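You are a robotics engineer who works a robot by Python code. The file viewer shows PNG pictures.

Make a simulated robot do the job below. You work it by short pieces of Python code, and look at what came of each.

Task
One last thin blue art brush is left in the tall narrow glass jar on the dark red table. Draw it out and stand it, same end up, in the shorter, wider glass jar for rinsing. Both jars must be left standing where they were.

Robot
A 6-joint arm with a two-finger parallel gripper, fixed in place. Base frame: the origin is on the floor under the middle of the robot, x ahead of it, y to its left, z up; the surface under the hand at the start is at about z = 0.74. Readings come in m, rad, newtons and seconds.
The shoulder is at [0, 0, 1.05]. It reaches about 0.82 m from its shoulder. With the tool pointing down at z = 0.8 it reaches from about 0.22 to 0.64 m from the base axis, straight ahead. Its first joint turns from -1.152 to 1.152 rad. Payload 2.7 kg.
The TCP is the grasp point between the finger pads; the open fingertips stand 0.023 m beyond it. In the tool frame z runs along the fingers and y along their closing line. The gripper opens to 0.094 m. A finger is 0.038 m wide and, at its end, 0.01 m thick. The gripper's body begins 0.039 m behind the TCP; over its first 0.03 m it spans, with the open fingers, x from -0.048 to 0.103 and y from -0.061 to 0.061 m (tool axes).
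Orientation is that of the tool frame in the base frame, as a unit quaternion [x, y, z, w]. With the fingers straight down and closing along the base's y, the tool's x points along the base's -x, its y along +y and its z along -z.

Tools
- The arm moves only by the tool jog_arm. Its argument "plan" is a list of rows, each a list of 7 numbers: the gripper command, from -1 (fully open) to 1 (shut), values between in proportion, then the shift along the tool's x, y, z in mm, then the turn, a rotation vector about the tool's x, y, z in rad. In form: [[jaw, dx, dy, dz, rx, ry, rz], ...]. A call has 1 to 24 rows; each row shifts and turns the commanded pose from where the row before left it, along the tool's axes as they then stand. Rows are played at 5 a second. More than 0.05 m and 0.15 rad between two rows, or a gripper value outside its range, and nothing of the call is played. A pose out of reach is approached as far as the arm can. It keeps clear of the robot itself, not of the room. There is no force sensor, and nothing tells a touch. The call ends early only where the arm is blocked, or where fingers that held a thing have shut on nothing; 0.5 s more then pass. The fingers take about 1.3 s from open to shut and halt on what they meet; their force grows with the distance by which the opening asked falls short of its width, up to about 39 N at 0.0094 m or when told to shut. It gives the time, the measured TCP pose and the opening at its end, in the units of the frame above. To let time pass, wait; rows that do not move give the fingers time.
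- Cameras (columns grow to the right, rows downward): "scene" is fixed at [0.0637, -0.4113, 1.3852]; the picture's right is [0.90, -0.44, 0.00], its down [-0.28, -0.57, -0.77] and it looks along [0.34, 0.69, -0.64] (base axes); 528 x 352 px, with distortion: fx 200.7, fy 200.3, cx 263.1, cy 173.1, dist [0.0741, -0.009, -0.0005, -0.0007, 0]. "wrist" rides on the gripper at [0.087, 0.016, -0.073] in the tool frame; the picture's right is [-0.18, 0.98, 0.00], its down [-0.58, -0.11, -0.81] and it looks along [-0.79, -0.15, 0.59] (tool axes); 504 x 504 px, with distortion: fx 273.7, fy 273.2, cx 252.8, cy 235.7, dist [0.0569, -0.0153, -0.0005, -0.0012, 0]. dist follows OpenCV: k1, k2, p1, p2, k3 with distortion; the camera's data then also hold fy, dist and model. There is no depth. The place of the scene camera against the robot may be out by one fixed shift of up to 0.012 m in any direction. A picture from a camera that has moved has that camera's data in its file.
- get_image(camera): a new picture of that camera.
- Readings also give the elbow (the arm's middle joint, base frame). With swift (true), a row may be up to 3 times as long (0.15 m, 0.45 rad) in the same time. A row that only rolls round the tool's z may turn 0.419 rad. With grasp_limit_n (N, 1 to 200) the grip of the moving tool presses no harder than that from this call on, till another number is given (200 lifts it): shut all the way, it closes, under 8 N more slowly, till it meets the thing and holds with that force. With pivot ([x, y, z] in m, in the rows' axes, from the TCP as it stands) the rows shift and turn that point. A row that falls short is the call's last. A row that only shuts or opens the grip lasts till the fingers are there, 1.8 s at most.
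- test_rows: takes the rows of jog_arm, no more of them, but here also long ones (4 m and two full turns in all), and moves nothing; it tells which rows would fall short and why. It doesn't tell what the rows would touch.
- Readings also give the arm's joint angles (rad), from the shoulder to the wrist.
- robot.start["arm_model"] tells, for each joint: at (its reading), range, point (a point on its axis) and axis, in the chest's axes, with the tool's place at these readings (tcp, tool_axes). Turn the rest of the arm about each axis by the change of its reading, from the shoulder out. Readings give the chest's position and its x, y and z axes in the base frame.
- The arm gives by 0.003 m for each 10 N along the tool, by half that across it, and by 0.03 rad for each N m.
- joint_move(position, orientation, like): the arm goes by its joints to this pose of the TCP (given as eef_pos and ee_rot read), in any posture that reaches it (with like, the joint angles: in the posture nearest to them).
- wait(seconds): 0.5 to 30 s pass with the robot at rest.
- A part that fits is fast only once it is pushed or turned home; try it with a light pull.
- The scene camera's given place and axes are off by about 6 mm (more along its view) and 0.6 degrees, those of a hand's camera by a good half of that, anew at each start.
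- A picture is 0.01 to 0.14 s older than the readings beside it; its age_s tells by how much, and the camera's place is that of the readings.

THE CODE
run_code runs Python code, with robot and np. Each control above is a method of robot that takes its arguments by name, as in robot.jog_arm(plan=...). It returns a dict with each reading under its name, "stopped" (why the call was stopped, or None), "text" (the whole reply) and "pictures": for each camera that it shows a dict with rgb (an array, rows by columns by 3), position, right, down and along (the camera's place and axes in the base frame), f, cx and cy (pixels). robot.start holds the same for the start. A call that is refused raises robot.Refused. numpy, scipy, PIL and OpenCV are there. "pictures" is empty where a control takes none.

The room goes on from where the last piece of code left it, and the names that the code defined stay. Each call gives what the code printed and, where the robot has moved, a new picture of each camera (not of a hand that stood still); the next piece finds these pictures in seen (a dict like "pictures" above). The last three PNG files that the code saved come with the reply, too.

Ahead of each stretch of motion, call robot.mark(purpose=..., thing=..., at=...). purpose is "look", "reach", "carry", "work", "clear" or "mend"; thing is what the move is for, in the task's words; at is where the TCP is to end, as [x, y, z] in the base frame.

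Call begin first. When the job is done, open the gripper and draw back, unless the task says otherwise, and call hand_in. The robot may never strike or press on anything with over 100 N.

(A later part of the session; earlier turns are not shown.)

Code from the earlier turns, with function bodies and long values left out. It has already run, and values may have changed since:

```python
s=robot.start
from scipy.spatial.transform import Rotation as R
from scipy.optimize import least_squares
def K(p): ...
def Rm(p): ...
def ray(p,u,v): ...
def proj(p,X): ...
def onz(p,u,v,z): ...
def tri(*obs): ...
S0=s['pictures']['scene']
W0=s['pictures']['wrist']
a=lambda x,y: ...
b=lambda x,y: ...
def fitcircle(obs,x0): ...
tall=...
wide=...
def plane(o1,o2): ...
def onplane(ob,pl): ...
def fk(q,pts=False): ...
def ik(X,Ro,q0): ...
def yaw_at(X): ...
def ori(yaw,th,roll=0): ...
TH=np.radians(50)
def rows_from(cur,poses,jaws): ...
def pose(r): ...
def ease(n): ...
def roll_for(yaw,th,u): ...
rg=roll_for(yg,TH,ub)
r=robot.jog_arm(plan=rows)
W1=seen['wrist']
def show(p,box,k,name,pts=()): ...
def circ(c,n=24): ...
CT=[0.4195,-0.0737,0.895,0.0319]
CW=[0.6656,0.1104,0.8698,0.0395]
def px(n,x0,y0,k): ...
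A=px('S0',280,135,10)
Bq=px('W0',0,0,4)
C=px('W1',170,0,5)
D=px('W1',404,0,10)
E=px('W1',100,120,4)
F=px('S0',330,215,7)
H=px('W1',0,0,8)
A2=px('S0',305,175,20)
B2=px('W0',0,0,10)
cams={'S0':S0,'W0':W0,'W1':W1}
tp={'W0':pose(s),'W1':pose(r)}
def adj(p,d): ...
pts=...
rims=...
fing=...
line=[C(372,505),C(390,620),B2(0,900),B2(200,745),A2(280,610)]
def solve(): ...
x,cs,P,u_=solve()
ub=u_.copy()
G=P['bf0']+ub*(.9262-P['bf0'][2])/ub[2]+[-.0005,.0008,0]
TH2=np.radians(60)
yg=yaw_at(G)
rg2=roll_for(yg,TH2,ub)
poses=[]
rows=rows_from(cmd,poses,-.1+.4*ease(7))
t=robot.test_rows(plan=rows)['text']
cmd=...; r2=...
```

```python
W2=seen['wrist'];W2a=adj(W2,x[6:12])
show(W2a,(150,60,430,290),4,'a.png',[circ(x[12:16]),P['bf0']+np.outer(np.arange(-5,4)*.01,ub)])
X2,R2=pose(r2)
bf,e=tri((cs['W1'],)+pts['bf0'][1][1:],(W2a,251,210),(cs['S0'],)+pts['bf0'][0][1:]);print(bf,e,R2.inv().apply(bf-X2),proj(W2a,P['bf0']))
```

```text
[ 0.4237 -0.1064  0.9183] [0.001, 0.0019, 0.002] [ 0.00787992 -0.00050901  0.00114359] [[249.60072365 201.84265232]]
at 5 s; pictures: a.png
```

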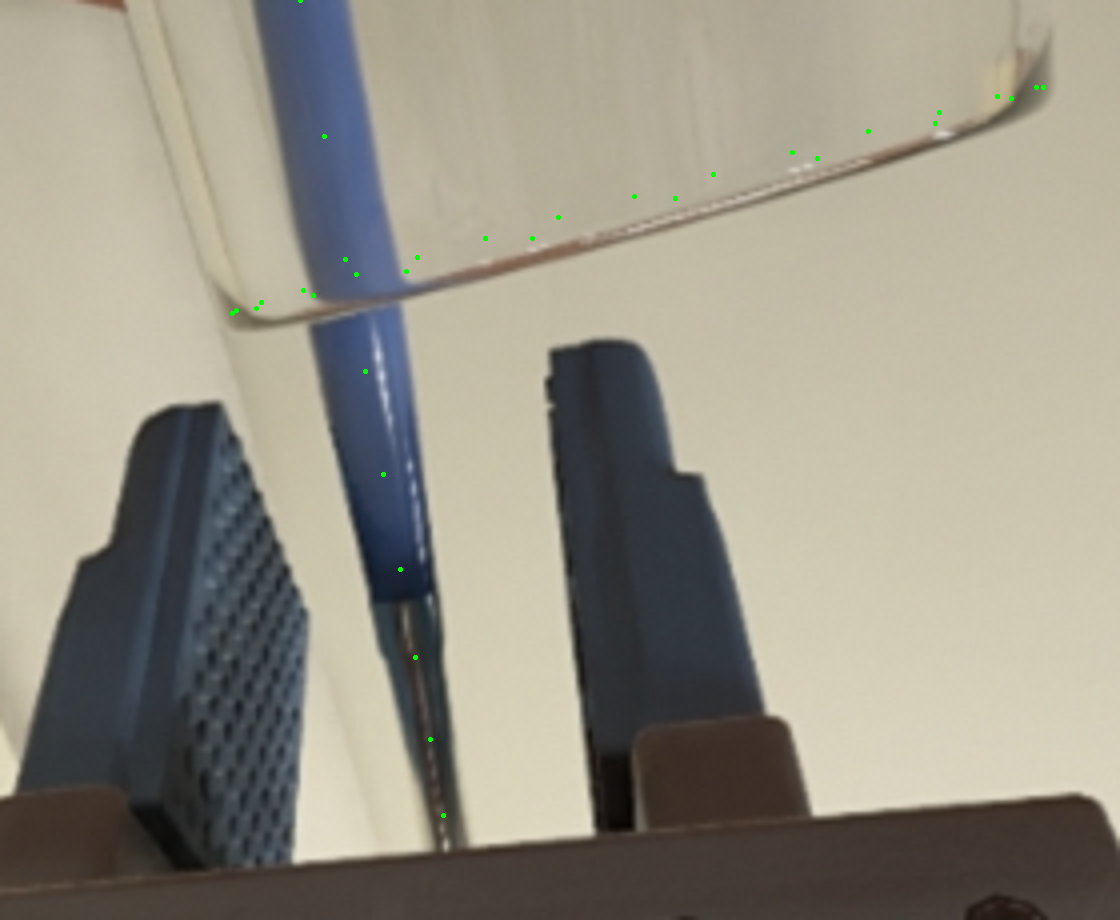

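```python
r3=robot.jog_arm(plan=[[1,0,0,0,0,0,0]],grasp_limit_n=20);print(r3['text'])
W3=robot.get_image(camera='wrist')['pictures']['wrist'];show(W3,(150,0,430,290),4,'a.png')
```

```text
clock: 6.5
eef_pos: [0.4266, -0.107, 0.9256]
ee_rot: [0.102, 0.86, -0.007, 0.499]
gripper_width: 0.0072
joint angles: [0.134, 0.511, 0.0, 2.381, -0.003, -0.798, 0.105]
elbow: [0.1781, -0.0228, 1.315]
joints allow a turn about the tool's z of: [2.793, -2.967]
chest position: [-0.0003, 0.0007, 1.0501]
chest axes: [[1.0, 0.0, 0.0], [0.0, 1.0, 0.0], [0.0, 0.0, 1.0]]
at 7 s; pictures: scene, wrist, a.png
```

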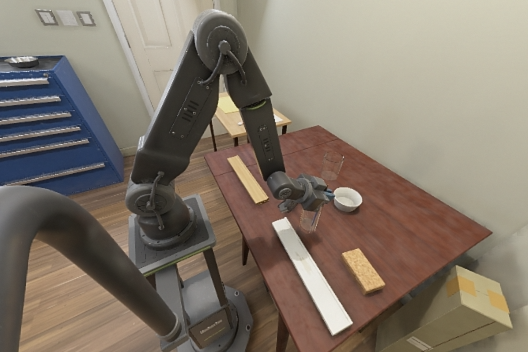

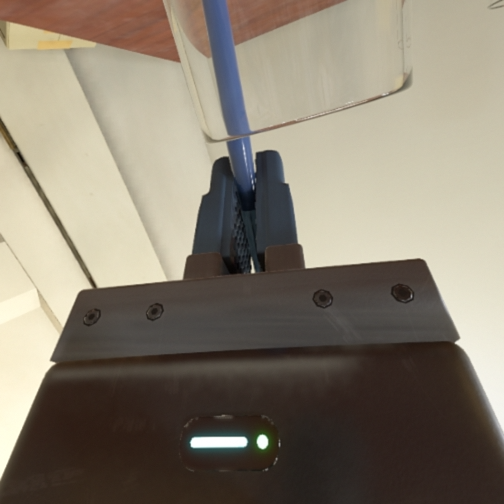

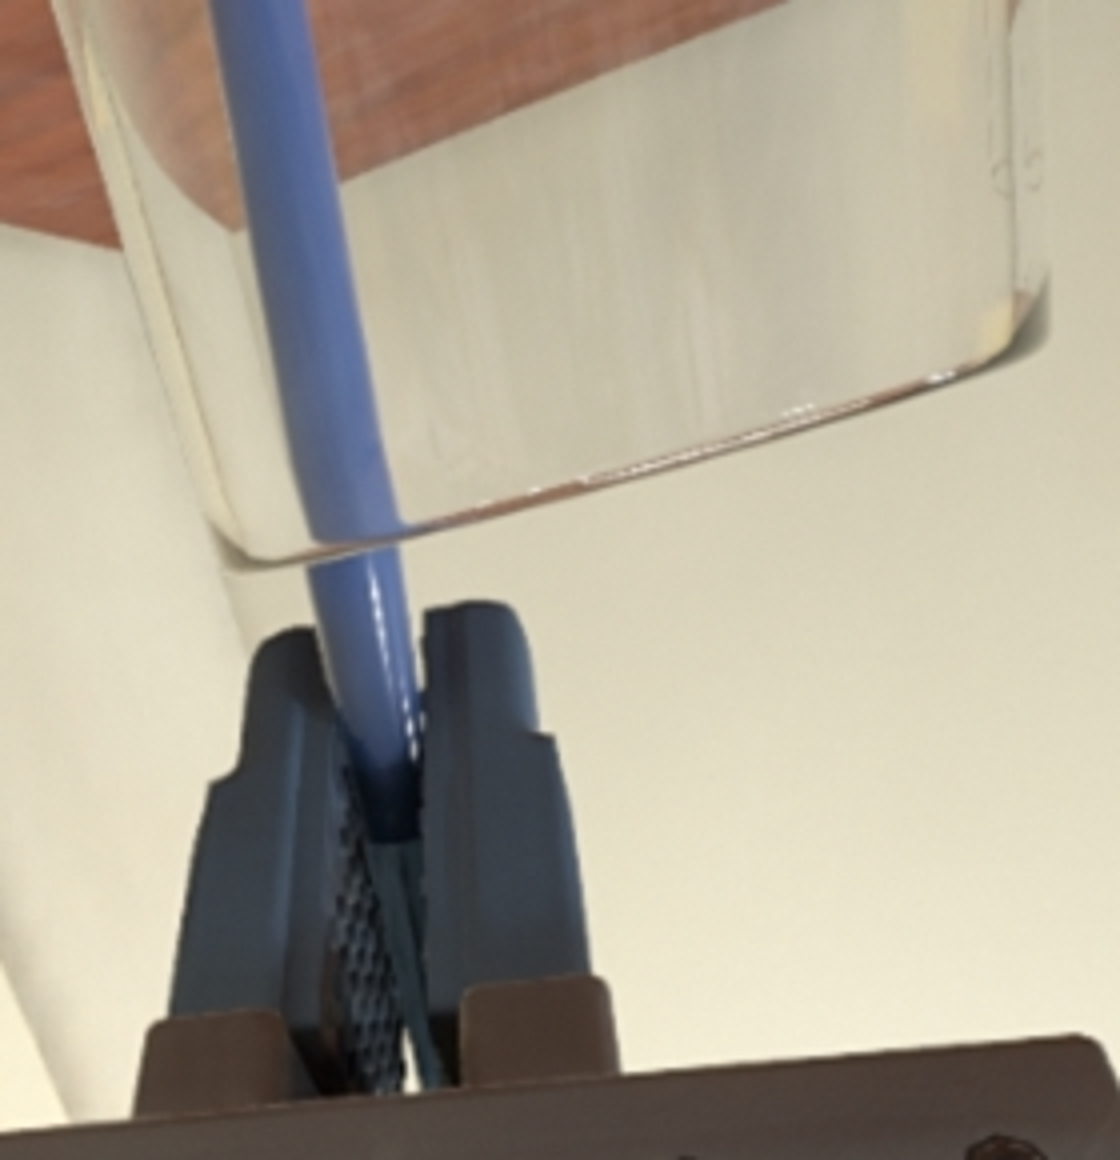

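```python
L=G+[-.002,.010,.175]
poses=[]
for e in ease(11):
    x_=G+(L-G)*np.array([min(1,e*2.5)]*2+[e]);poses.append((x_,ori(yaw_at(x_),TH2,rg2)))
rows=rows_from(cmd,poses,[1]*11)
t=robot.test_rows(plan=rows)['text'];print(t)
CW=x[16:20].copy();CT=x[12:16].copy()
if 'every row' in t:
    robot.mark(purpose="carry",thing="thin blue art brush",at=[0.69,0.078,0.927])
    r4=robot.jog_arm(plan=rows);print(r4['text']);cmd=poses[-1];print(cmd[0],cmd[1].as_quat())
```

```text
every row is in reach
clock: 9.0
eef_pos: [0.4241, -0.0951, 1.1005]
ee_rot: [0.093, 0.861, -0.002, 0.499]
gripper_width: 0.0071
joint angles: [0.108, -0.026, 0.0, 2.29, 0.017, -0.168, 0.089]
elbow: [0.0177, -0.0004, 1.3718]
joints allow a turn about the tool's z of: [2.967, -3.142]
chest position: [-0.0003, 0.0007, 1.0501]
chest axes: [[1.0, 0.0, 0.0], [0.0, 1.0, 0.0], [0.0, 0.0, 1.0]]
[ 0.42420299 -0.09635114  1.1012    ] [ 0.09115592  0.86121461 -0.0028524   0.49999186]
at 9 s; pictures: scene, wrist
```

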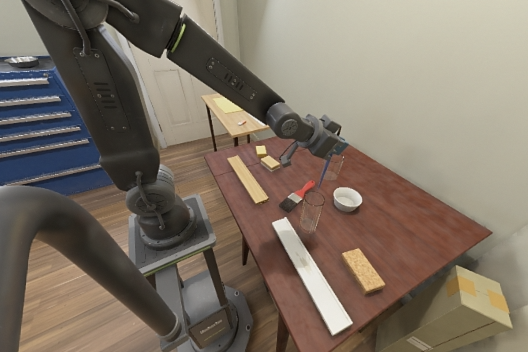

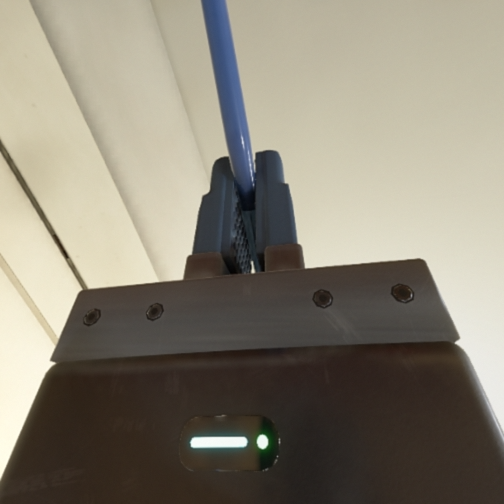

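```python
S4=adj(seen['scene'],x[:6]);W4=adj(seen['wrist'],x[6:12]);X4,R4=pose(r4)
tipT=R2.inv().apply(P['bbot']-X2);topT=R2.inv().apply(P['btop']-X2)
show(S4,(300,105,360,215),11,'a.png',[X4+R4.apply(tipT),X4+R4.apply(topT),circ(CT,12)])
show(W4,(150,0,350,290),4,'b.png',[X4+R4.apply(tipT+np.outer(np.linspace(0,1,24),topT-tipT))])
d=seen['scene']['rgb'].astype(float)-S0['rgb'];q=dict(S4);q['rgb']=np.clip(128+3*d,0,255).astype('uint8');show(q,(305,160,340,200),25,'c.png',[X4+R4.apply(tipT)])
print(X4+R4.apply(tipT))
```

```text
[ 0.42281586 -0.07970902  0.92700101]
at 9 s; pictures: a.png, b.png, c.png
```

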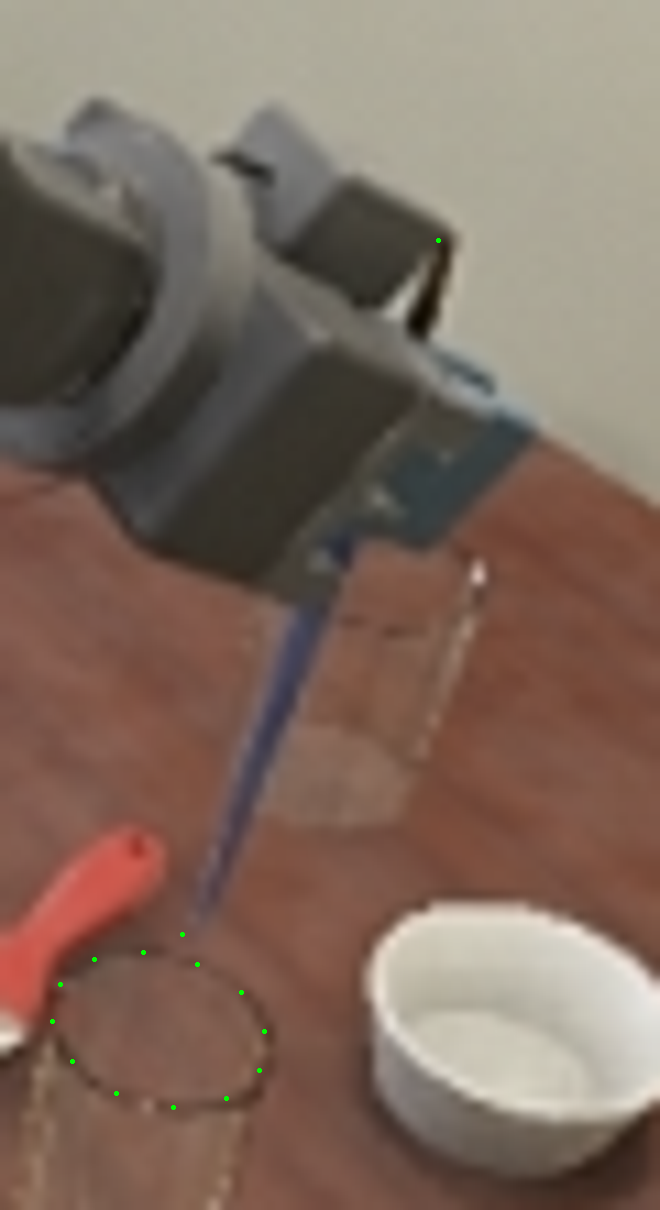

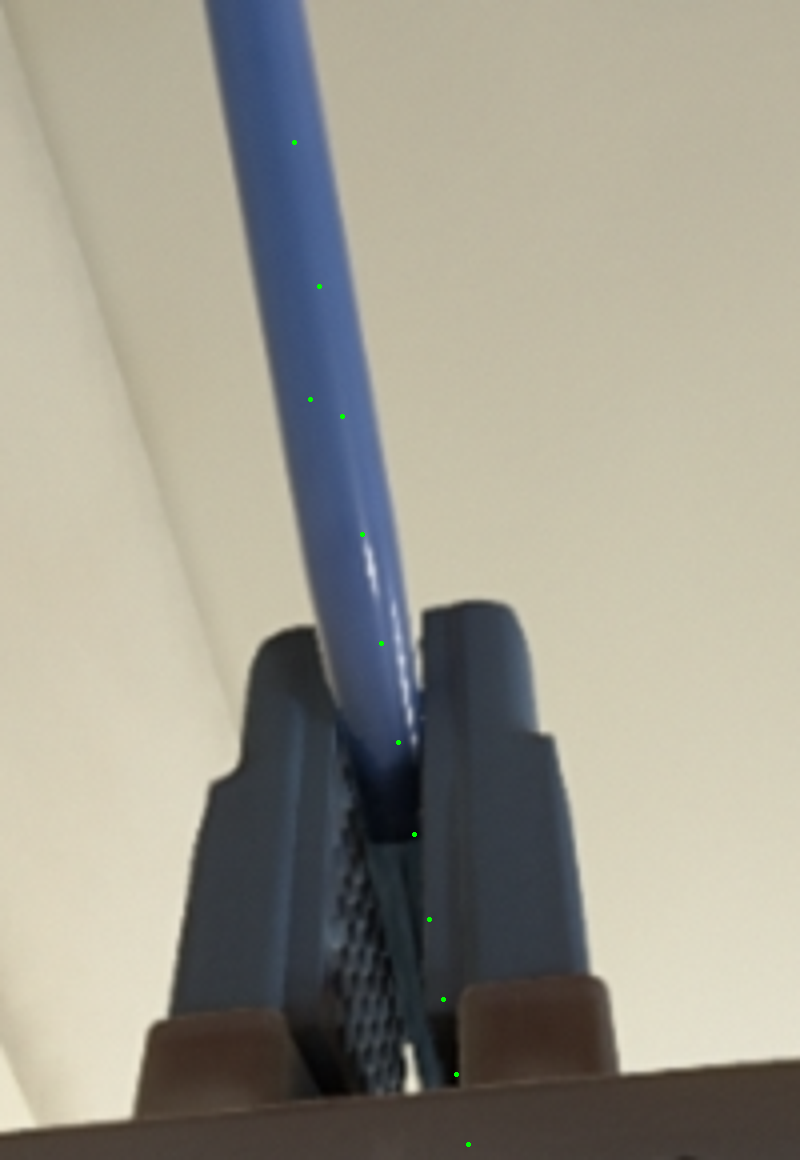

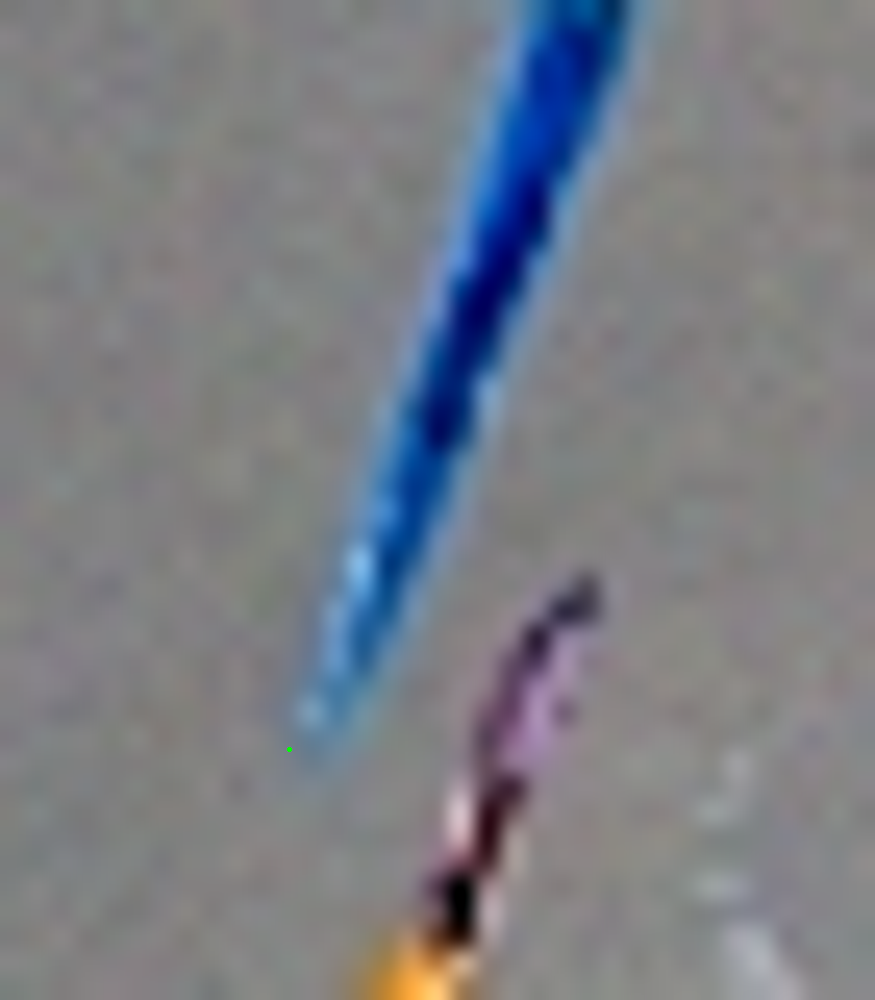

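```python
pw=plane((W4,150+255/4-.5,0),(W4,150+395/4-.5,838/4-.5))
tipW=onplane((S4,305+318/25-.5,160+750/25-.5),pw);print(tipW)
tipT2=R4.inv().apply(tipW-X4);tipT2*=np.linalg.norm(tipT)/np.linalg.norm(tipT2);print(tipT,tipT2)
rp=rg2+np.radians(3)
Pl=np.array([.69,.075,.927])
for _ in range(5):
    yp=yaw_at(Pl);Rp=ori(yp,TH2,rp);v=Rp.apply(tipT2);ld=-v[:2]/np.linalg.norm(v[:2])
    tipP=np.r_[CW[:2]+ld*.014,P['bbot'][2]+.001];Pl=tipP-v
print(Pl,tipP,ld,np.degrees(np.arccos(-v[2]/np.linalg.norm(v))))
AB=Pl+np.r_[-ld*.012,.128]
poses=[]
for e in ease(13):
    x_=L+(AB-L)*np.array([e,e,e**2]);poses.append((x_,ori(yaw_at(x_),TH2,rg2+(rp-rg2)*e)))
rows=rows_from(cmd,poses,[1]*13)
print(ik(*poses[-1],np.array([-.19,.7,0,1.3,0,.1,rp])))
t=robot.test_rows(plan=rows)['text'];print(t)
if 'every row' in t:
    r5=robot.jog_arm(plan=rows);print(r5['text']);cmd=poses[-1];print(cmd[0],cmd[1].as_quat())
    S5=adj(robot.get_image(camera='scene')['pictures']['scene'],x[:6]);X5,R5=pose(r5)
    show(S5,(305,85,375,190),11,'a.png',[X5+R5.apply(tipT2),X5+R5.apply(topT),circ(CW,12)]);print(X5+R5.apply(tipT2))
```

```text
[ 0.42666464 -0.08068589  0.92607854]
[ 0.15235977 -0.00060559  0.08441899] [ 0.15040172 -0.00101841  0.08785623]
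[0.6888199  0.07076855 0.92601613] [0.68672631 0.09251495 0.75320658] [ 0.09583    -0.99539771] 7.205229562636883
(array([-1.88554996e-01,  7.74292619e-01, -3.47162918e-18,  1.26060788e+00,
        2.39529161e-02,  5.94634414e-02,  1.27297019e-01]), np.float64(9.254062450364532e-09))
every row is in reach
clock: 12.2
eef_pos: [0.6882, 0.0841, 1.0529]
ee_rot: [-0.015, 0.865, 0.085, 0.494]
gripper_width: 0.0071
joint angles: [-0.192, 0.771, 0.0, 1.278, -0.044, 0.042, 0.199]
elbow: [0.2412, 0.0478, 1.263]
joints allow a turn about the tool's z of: [2.967, -3.84]
chest position: [-0.0003, 0.0007, 1.0501]
chest axes: [[1.0, 0.0, 0.0], [0.0, 1.0, 0.0], [0.0, 0.0, 1.0]]
[0.68766994 0.08271332 1.05401613] [-0.0164394   0.86586936  0.0851292   0.49269972]
[0.68628736 0.10605251 0.88011441]
at 12 s; pictures: scene, wrist, a.png
```

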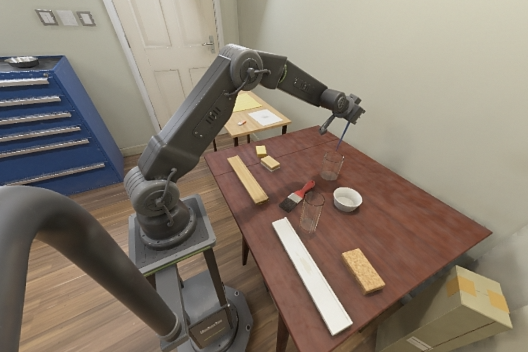

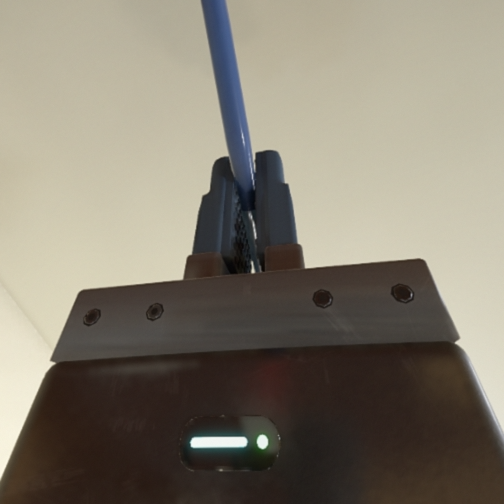

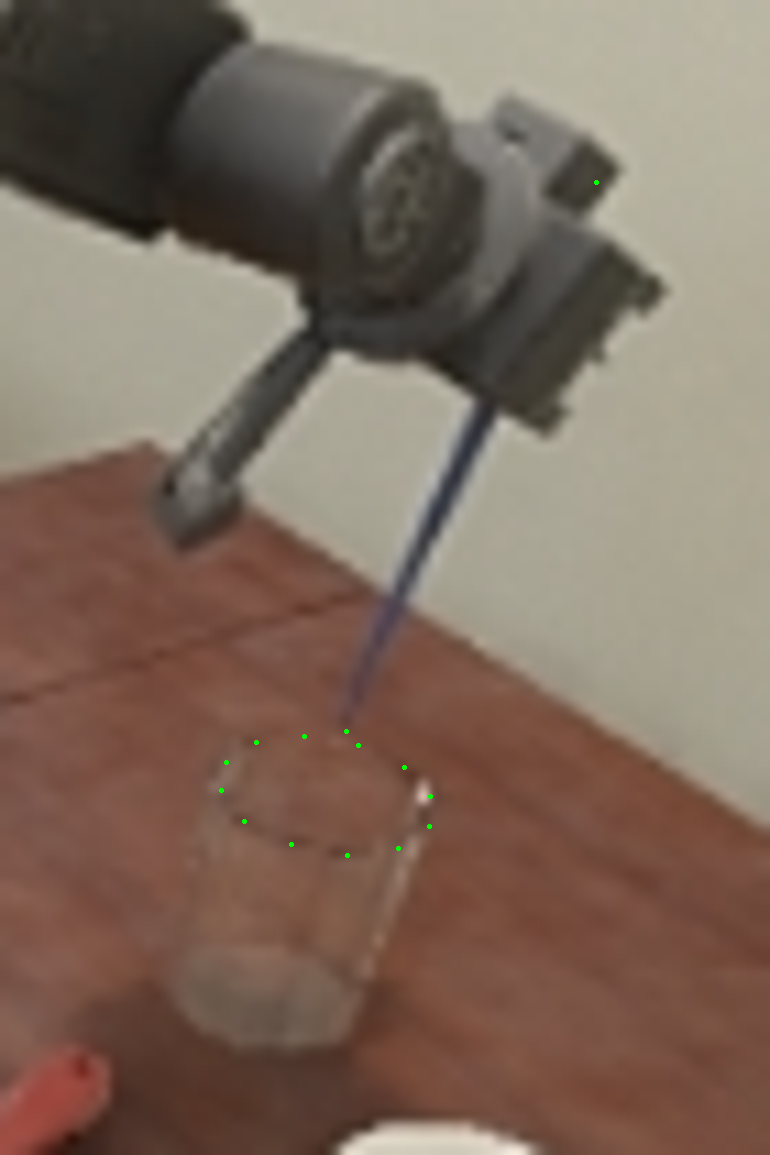

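```python
N=Pl+np.r_[-ld*.002,.006]
poses=[]
for e in ease(10):
    x_=AB+(N-AB)*e;poses.append((x_,ori(yaw_at(x_),TH2,rp)))
rows=rows_from(cmd,poses,[1]*10)
t=robot.test_rows(plan=rows)['text'];print(t)
if 'every row' in t:
    r6=robot.jog_arm(plan=rows);print(r6['text']);cmd=poses[-1];print(cmd[0],cmd[1].as_quat())
    S6=adj(robot.get_image(camera='scene')['pictures']['scene'],x[:6]);W6=adj(robot.get_image(camera='wrist')['pictures']['wrist'],x[6:12]);X6,R6=pose(r6)
    show(S6,(305,115,365,190),14,'a.png',[X6+R6.apply(tipT2),circ(CW,12)]);print(X6+R6.apply(tipT2))
    show(W6,(140,0,460,200),4,'b.png',[circ(CW,36)])
```

```text
every row is in reach
clock: 14.5
eef_pos: [0.6901, 0.0738, 0.9309]
ee_rot: [-0.01, 0.865, 0.082, 0.494]
gripper_width: 0.0071
joint angles: [-0.176, 0.981, 0.0, 1.304, -0.016, -0.194, 0.168]
elbow: [0.2783, 0.0493, 1.205]
joints allow a turn about the tool's z of: [2.793, -3.142]
chest position: [-0.0003, 0.0007, 1.0501]
chest axes: [[1.0, 0.0, 0.0], [0.0, 1.0, 0.0], [0.0, 0.0, 1.0]]
[0.68862824 0.07275934 0.93201613] [-0.01019573  0.86596538  0.08157444  0.49330073]
[0.68831095 0.09573079 0.75811033]
at 15 s; pictures: scene, wrist, a.png, b.png
```

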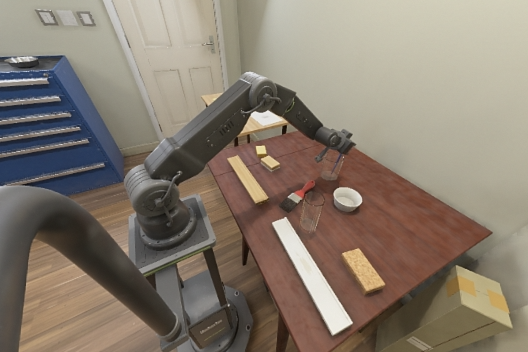

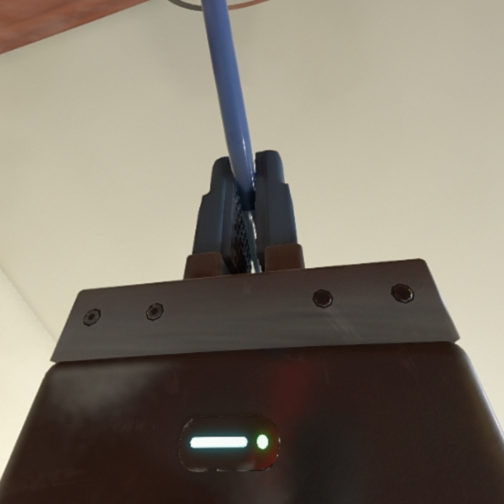

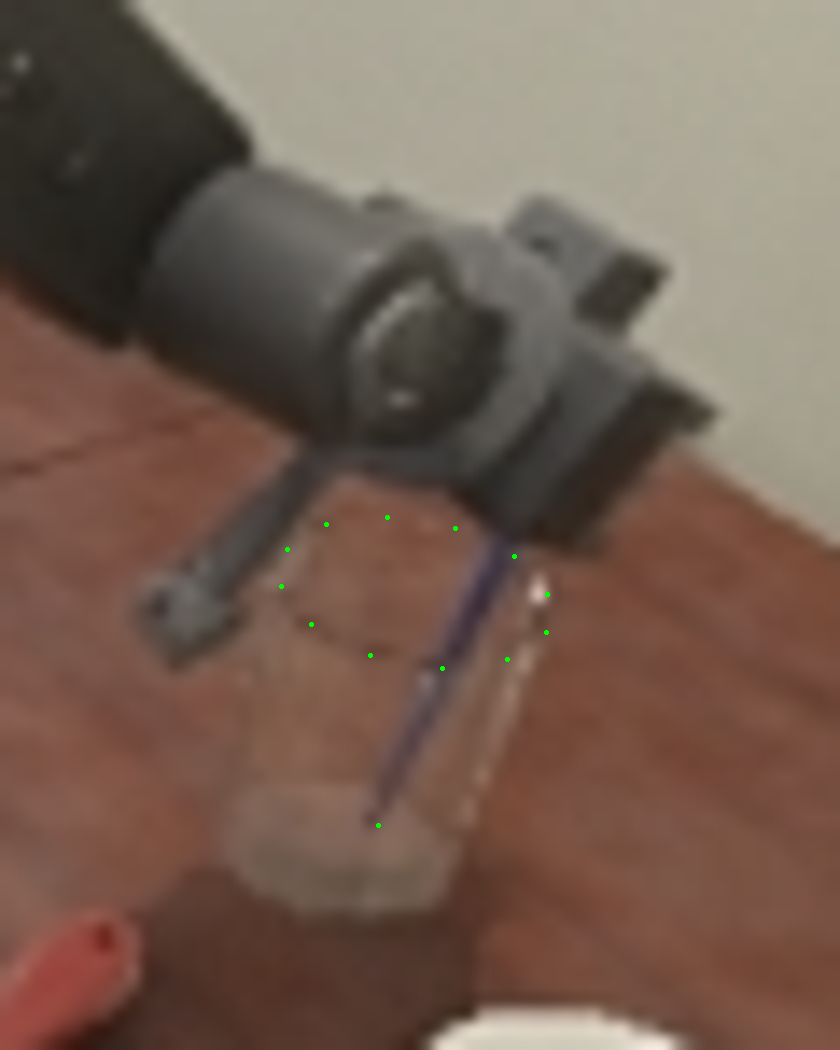

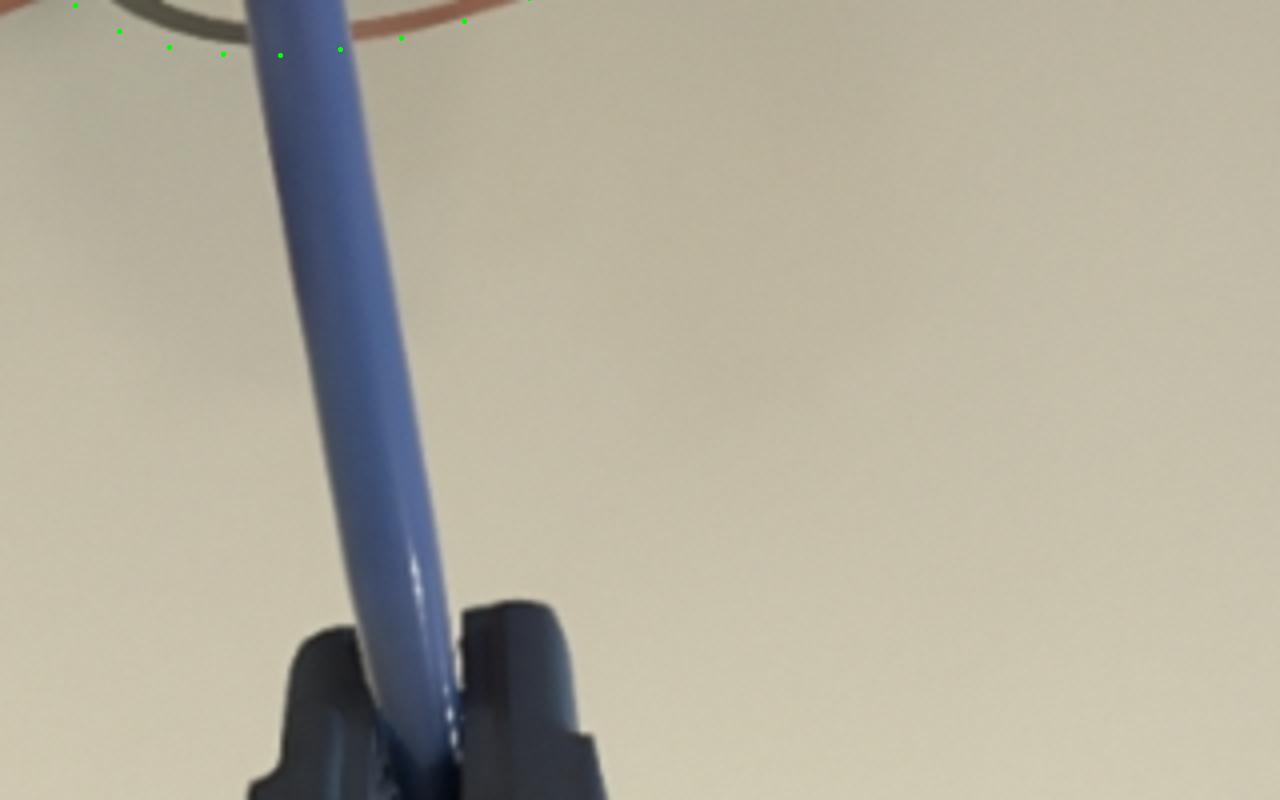

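```python
Fp=N+[-.001,-.0035,-.0058]
poses=[]
for e in ease(3):
    x_=N+(Fp-N)*e;poses.append((x_,ori(yaw_at(x_),TH2,rp)))
r7=robot.jog_arm(plan=rows_from(cmd,poses,[1]*3));cmd=poses[-1];print(r7['text'])
if r7['stopped'] is None:
    yp=yaw_at(Fp);OUT=Fp-.11*np.array([np.cos(yp),np.sin(yp),0])+[0,0,.07]
    robot.mark(purpose="clear",thing="thin blue art brush",at=OUT.round(4).tolist())
    r8=robot.jog_arm(plan=[[j,0,0,0,0,0,0] for j in (.72,.6,.45,.3,.05,-.25)]);print(r8['text'])
    S8=adj(robot.get_image(camera='scene')['pictures']['scene'],x[:6])
    show(S8,(305,115,365,190),14,'a.png',[circ(CW,12)])
```

```text
clock: 15.4
eef_pos: [0.6889, 0.0695, 0.9254]
ee_rot: [-0.008, 0.866, 0.081, 0.494]
gripper_width: 0.0071
joint angles: [-0.171, 0.988, 0.0, 1.307, 0.002, -0.202, 0.15]
elbow: [0.28, 0.0476, 1.2021]
joints allow a turn about the tool's z of: [2.793, -3.142]
chest position: [-0.0003, 0.0007, 1.0501]
chest axes: [[1.0, 0.0, 0.0], [0.0, 1.0, 0.0], [0.0, 0.0, 1.0]]
clock: 18.2
eef_pos: [0.6889, 0.0695, 0.9253]
ee_rot: [-0.008, 0.866, 0.081, 0.494]
gripper_width: 0.0588
joint angles: [-0.171, 0.988, 0.0, 1.307, 0.002, -0.204, 0.15]
elbow: [0.28, 0.0476, 1.2021]
joints allow a turn about the tool's z of: [2.793, -3.142]
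chest position: [-0.0003, 0.0007, 1.0501]
chest axes: [[1.0, 0.0, 0.0], [0.0, 1.0, 0.0], [0.0, 0.0, 1.0]]
at 18 s; pictures: scene, wrist, a.png
```

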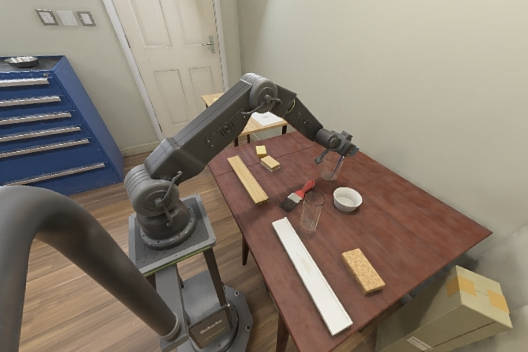

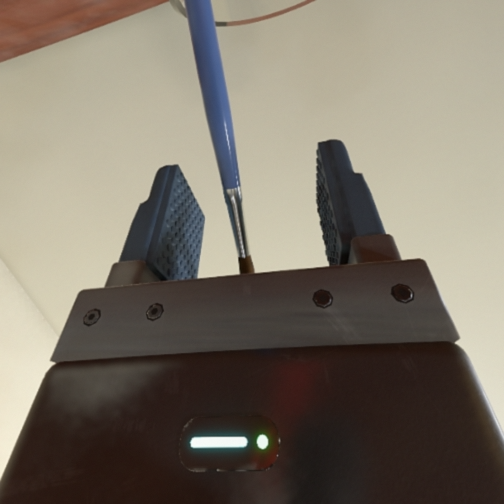

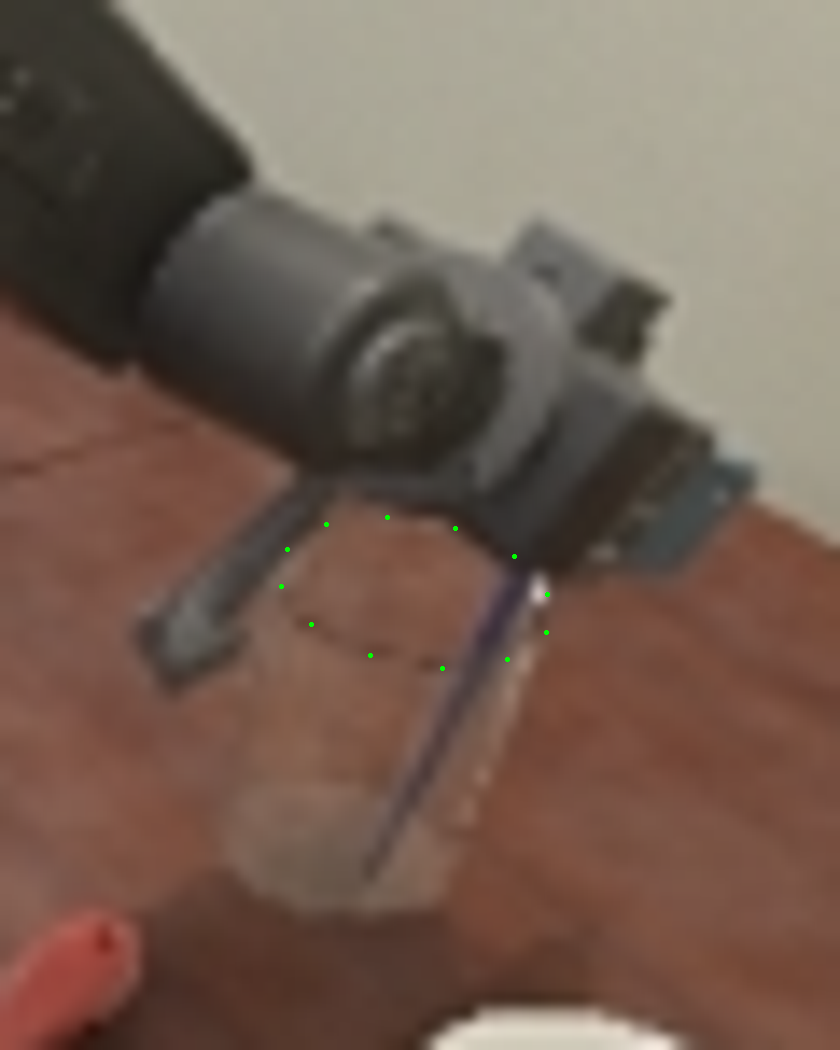

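```python
poses=[]
for e in ease(7):
    x_=Fp+(OUT-Fp)*e;poses.append((x_,ori(yp+(yaw_at(OUT)-yp)*e,TH2,rp)))
rows=rows_from(cmd,poses,[-.5,-.75,-1,-1,-1,-1,-1])
t=robot.test_rows(plan=rows)['text'];print(t)
if 'every row' in t:
    r9=robot.jog_arm(plan=rows);print(r9['text']);cmd=poses[-1]
    S9=adj(robot.get_image(camera='scene')['pictures']['scene'],x[:6]);W9=adj(robot.get_image(camera='wrist')['pictures']['wrist'],x[6:12])
    show(S9,(280,115,380,245),9,'a.png',[circ(CW,12),circ(CT,12)])
    show(W9,(130,0,380,200),4,'b.png')
```

```text
every row is in reach
clock: 20.0
eef_pos: [0.5788, 0.0507, 0.9966]
ee_rot: [-0.008, 0.865, 0.08, 0.495]
gripper_width: 0.0939
joint angles: [-0.171, 0.574, 0.0, 1.845, 0.003, -0.326, 0.15]
elbow: [0.1945, 0.035, 1.3026]
joints allow a turn about the tool's z of: [2.793, -3.142]
chest position: [-0.0003, 0.0007, 1.0501]
chest axes: [[1.0, 0.0, 0.0], [0.0, 1.0, 0.0], [0.0, 0.0, 1.0]]
at 20 s; pictures: scene, wrist, a.png, b.png
```

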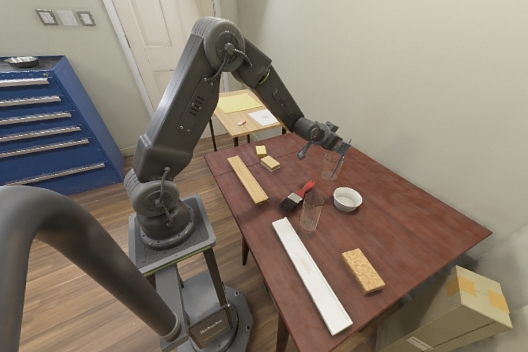

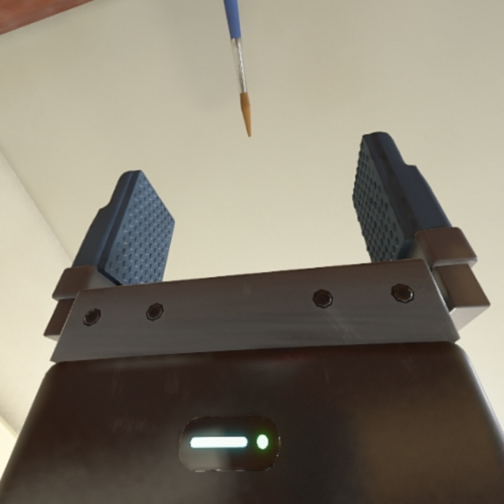

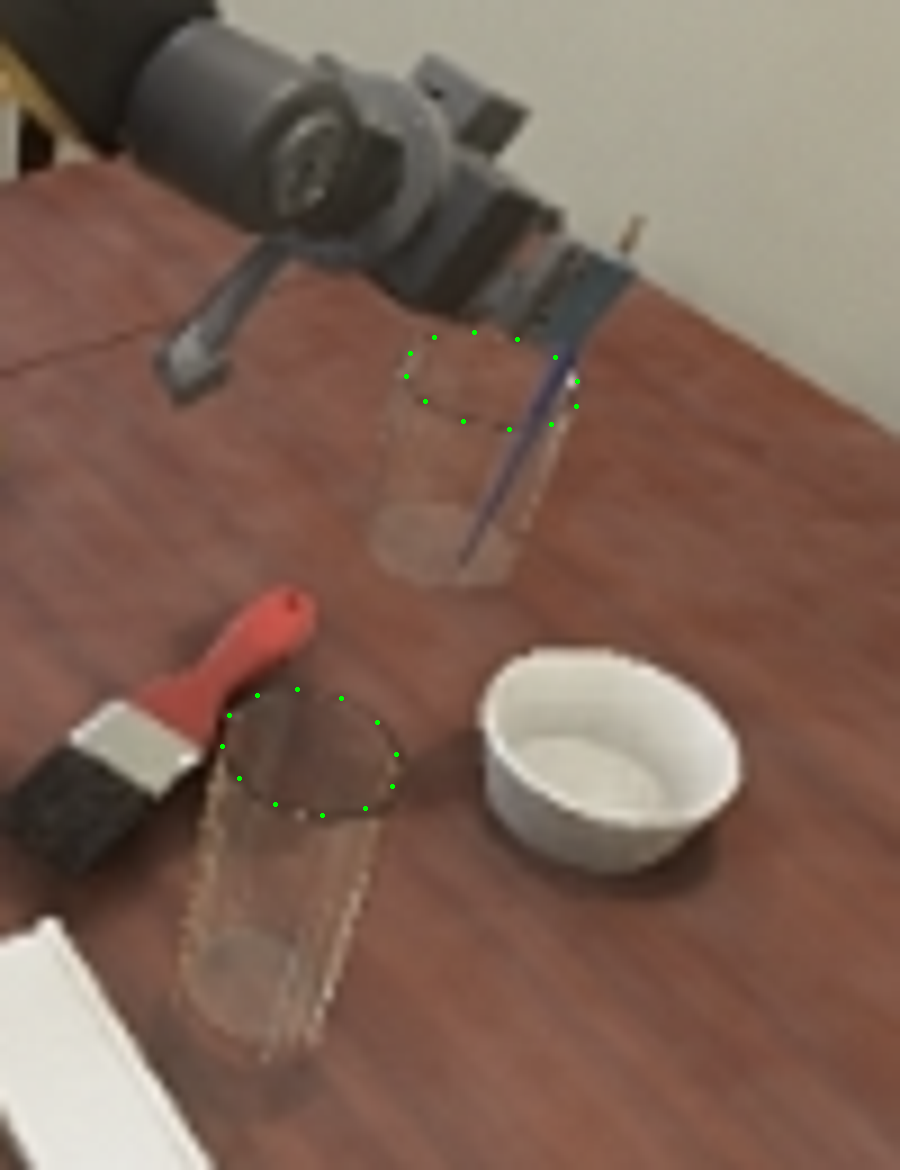

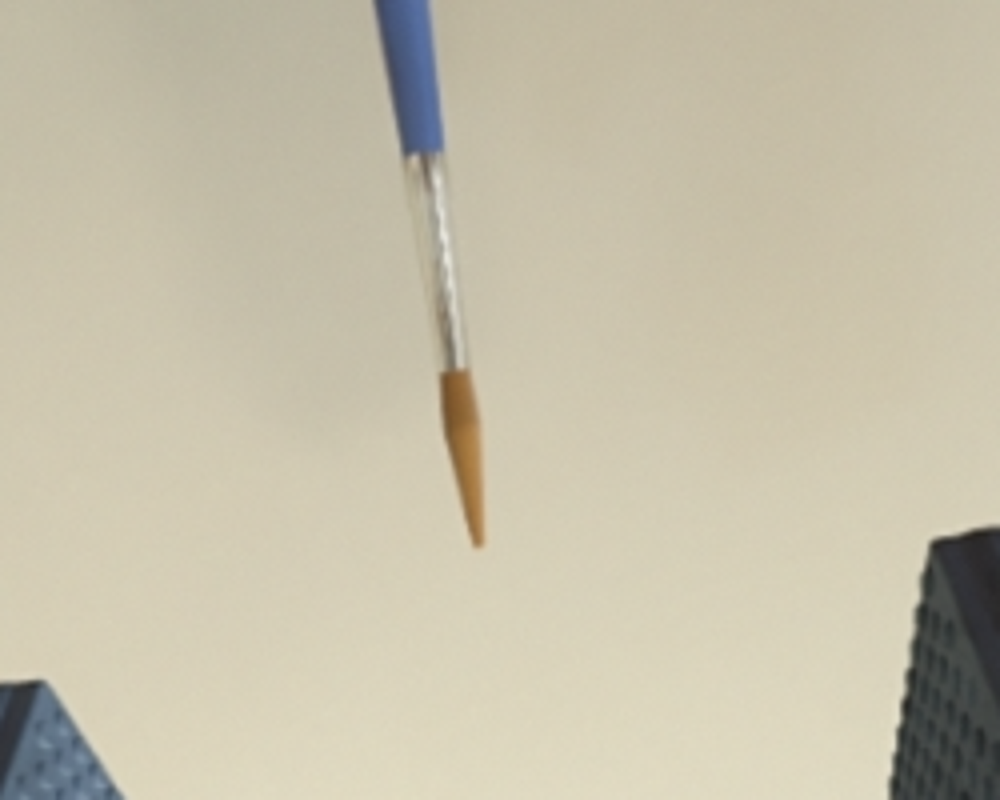

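```python
robot.wait(seconds=1.5)
Wz=robot.get_image(camera='wrist')['pictures']['wrist']
def cen(im):
    c=im[80:150,220:280].astype(int);m=(c[...,0]-c[...,2])>55;yy,xx=np.nonzero(m);return xx.mean().round(2),yy.mean().round(2),m.sum()
print(cen(W9['rgb']),cen(Wz['rgb']))
print(tri((W9,130+479/4-.5,546/4-.5),(S9,280+640/9-.5,115+217/9-.5)))
```

```text
(np.float64(26.15), np.float64(32.04), np.int64(295)) (np.float64(26.14), np.float64(31.83), np.int64(281))
(array([0.6885, 0.0571, 0.9655]), [0.001, 0.001])
at 22 s; pictures: scene, wrist
```

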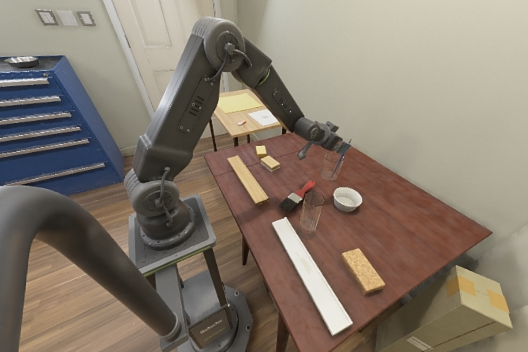

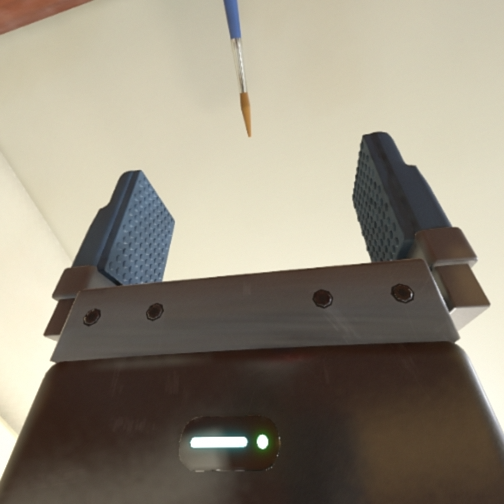

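Request:
hand_in()

```text
Handed in.
```

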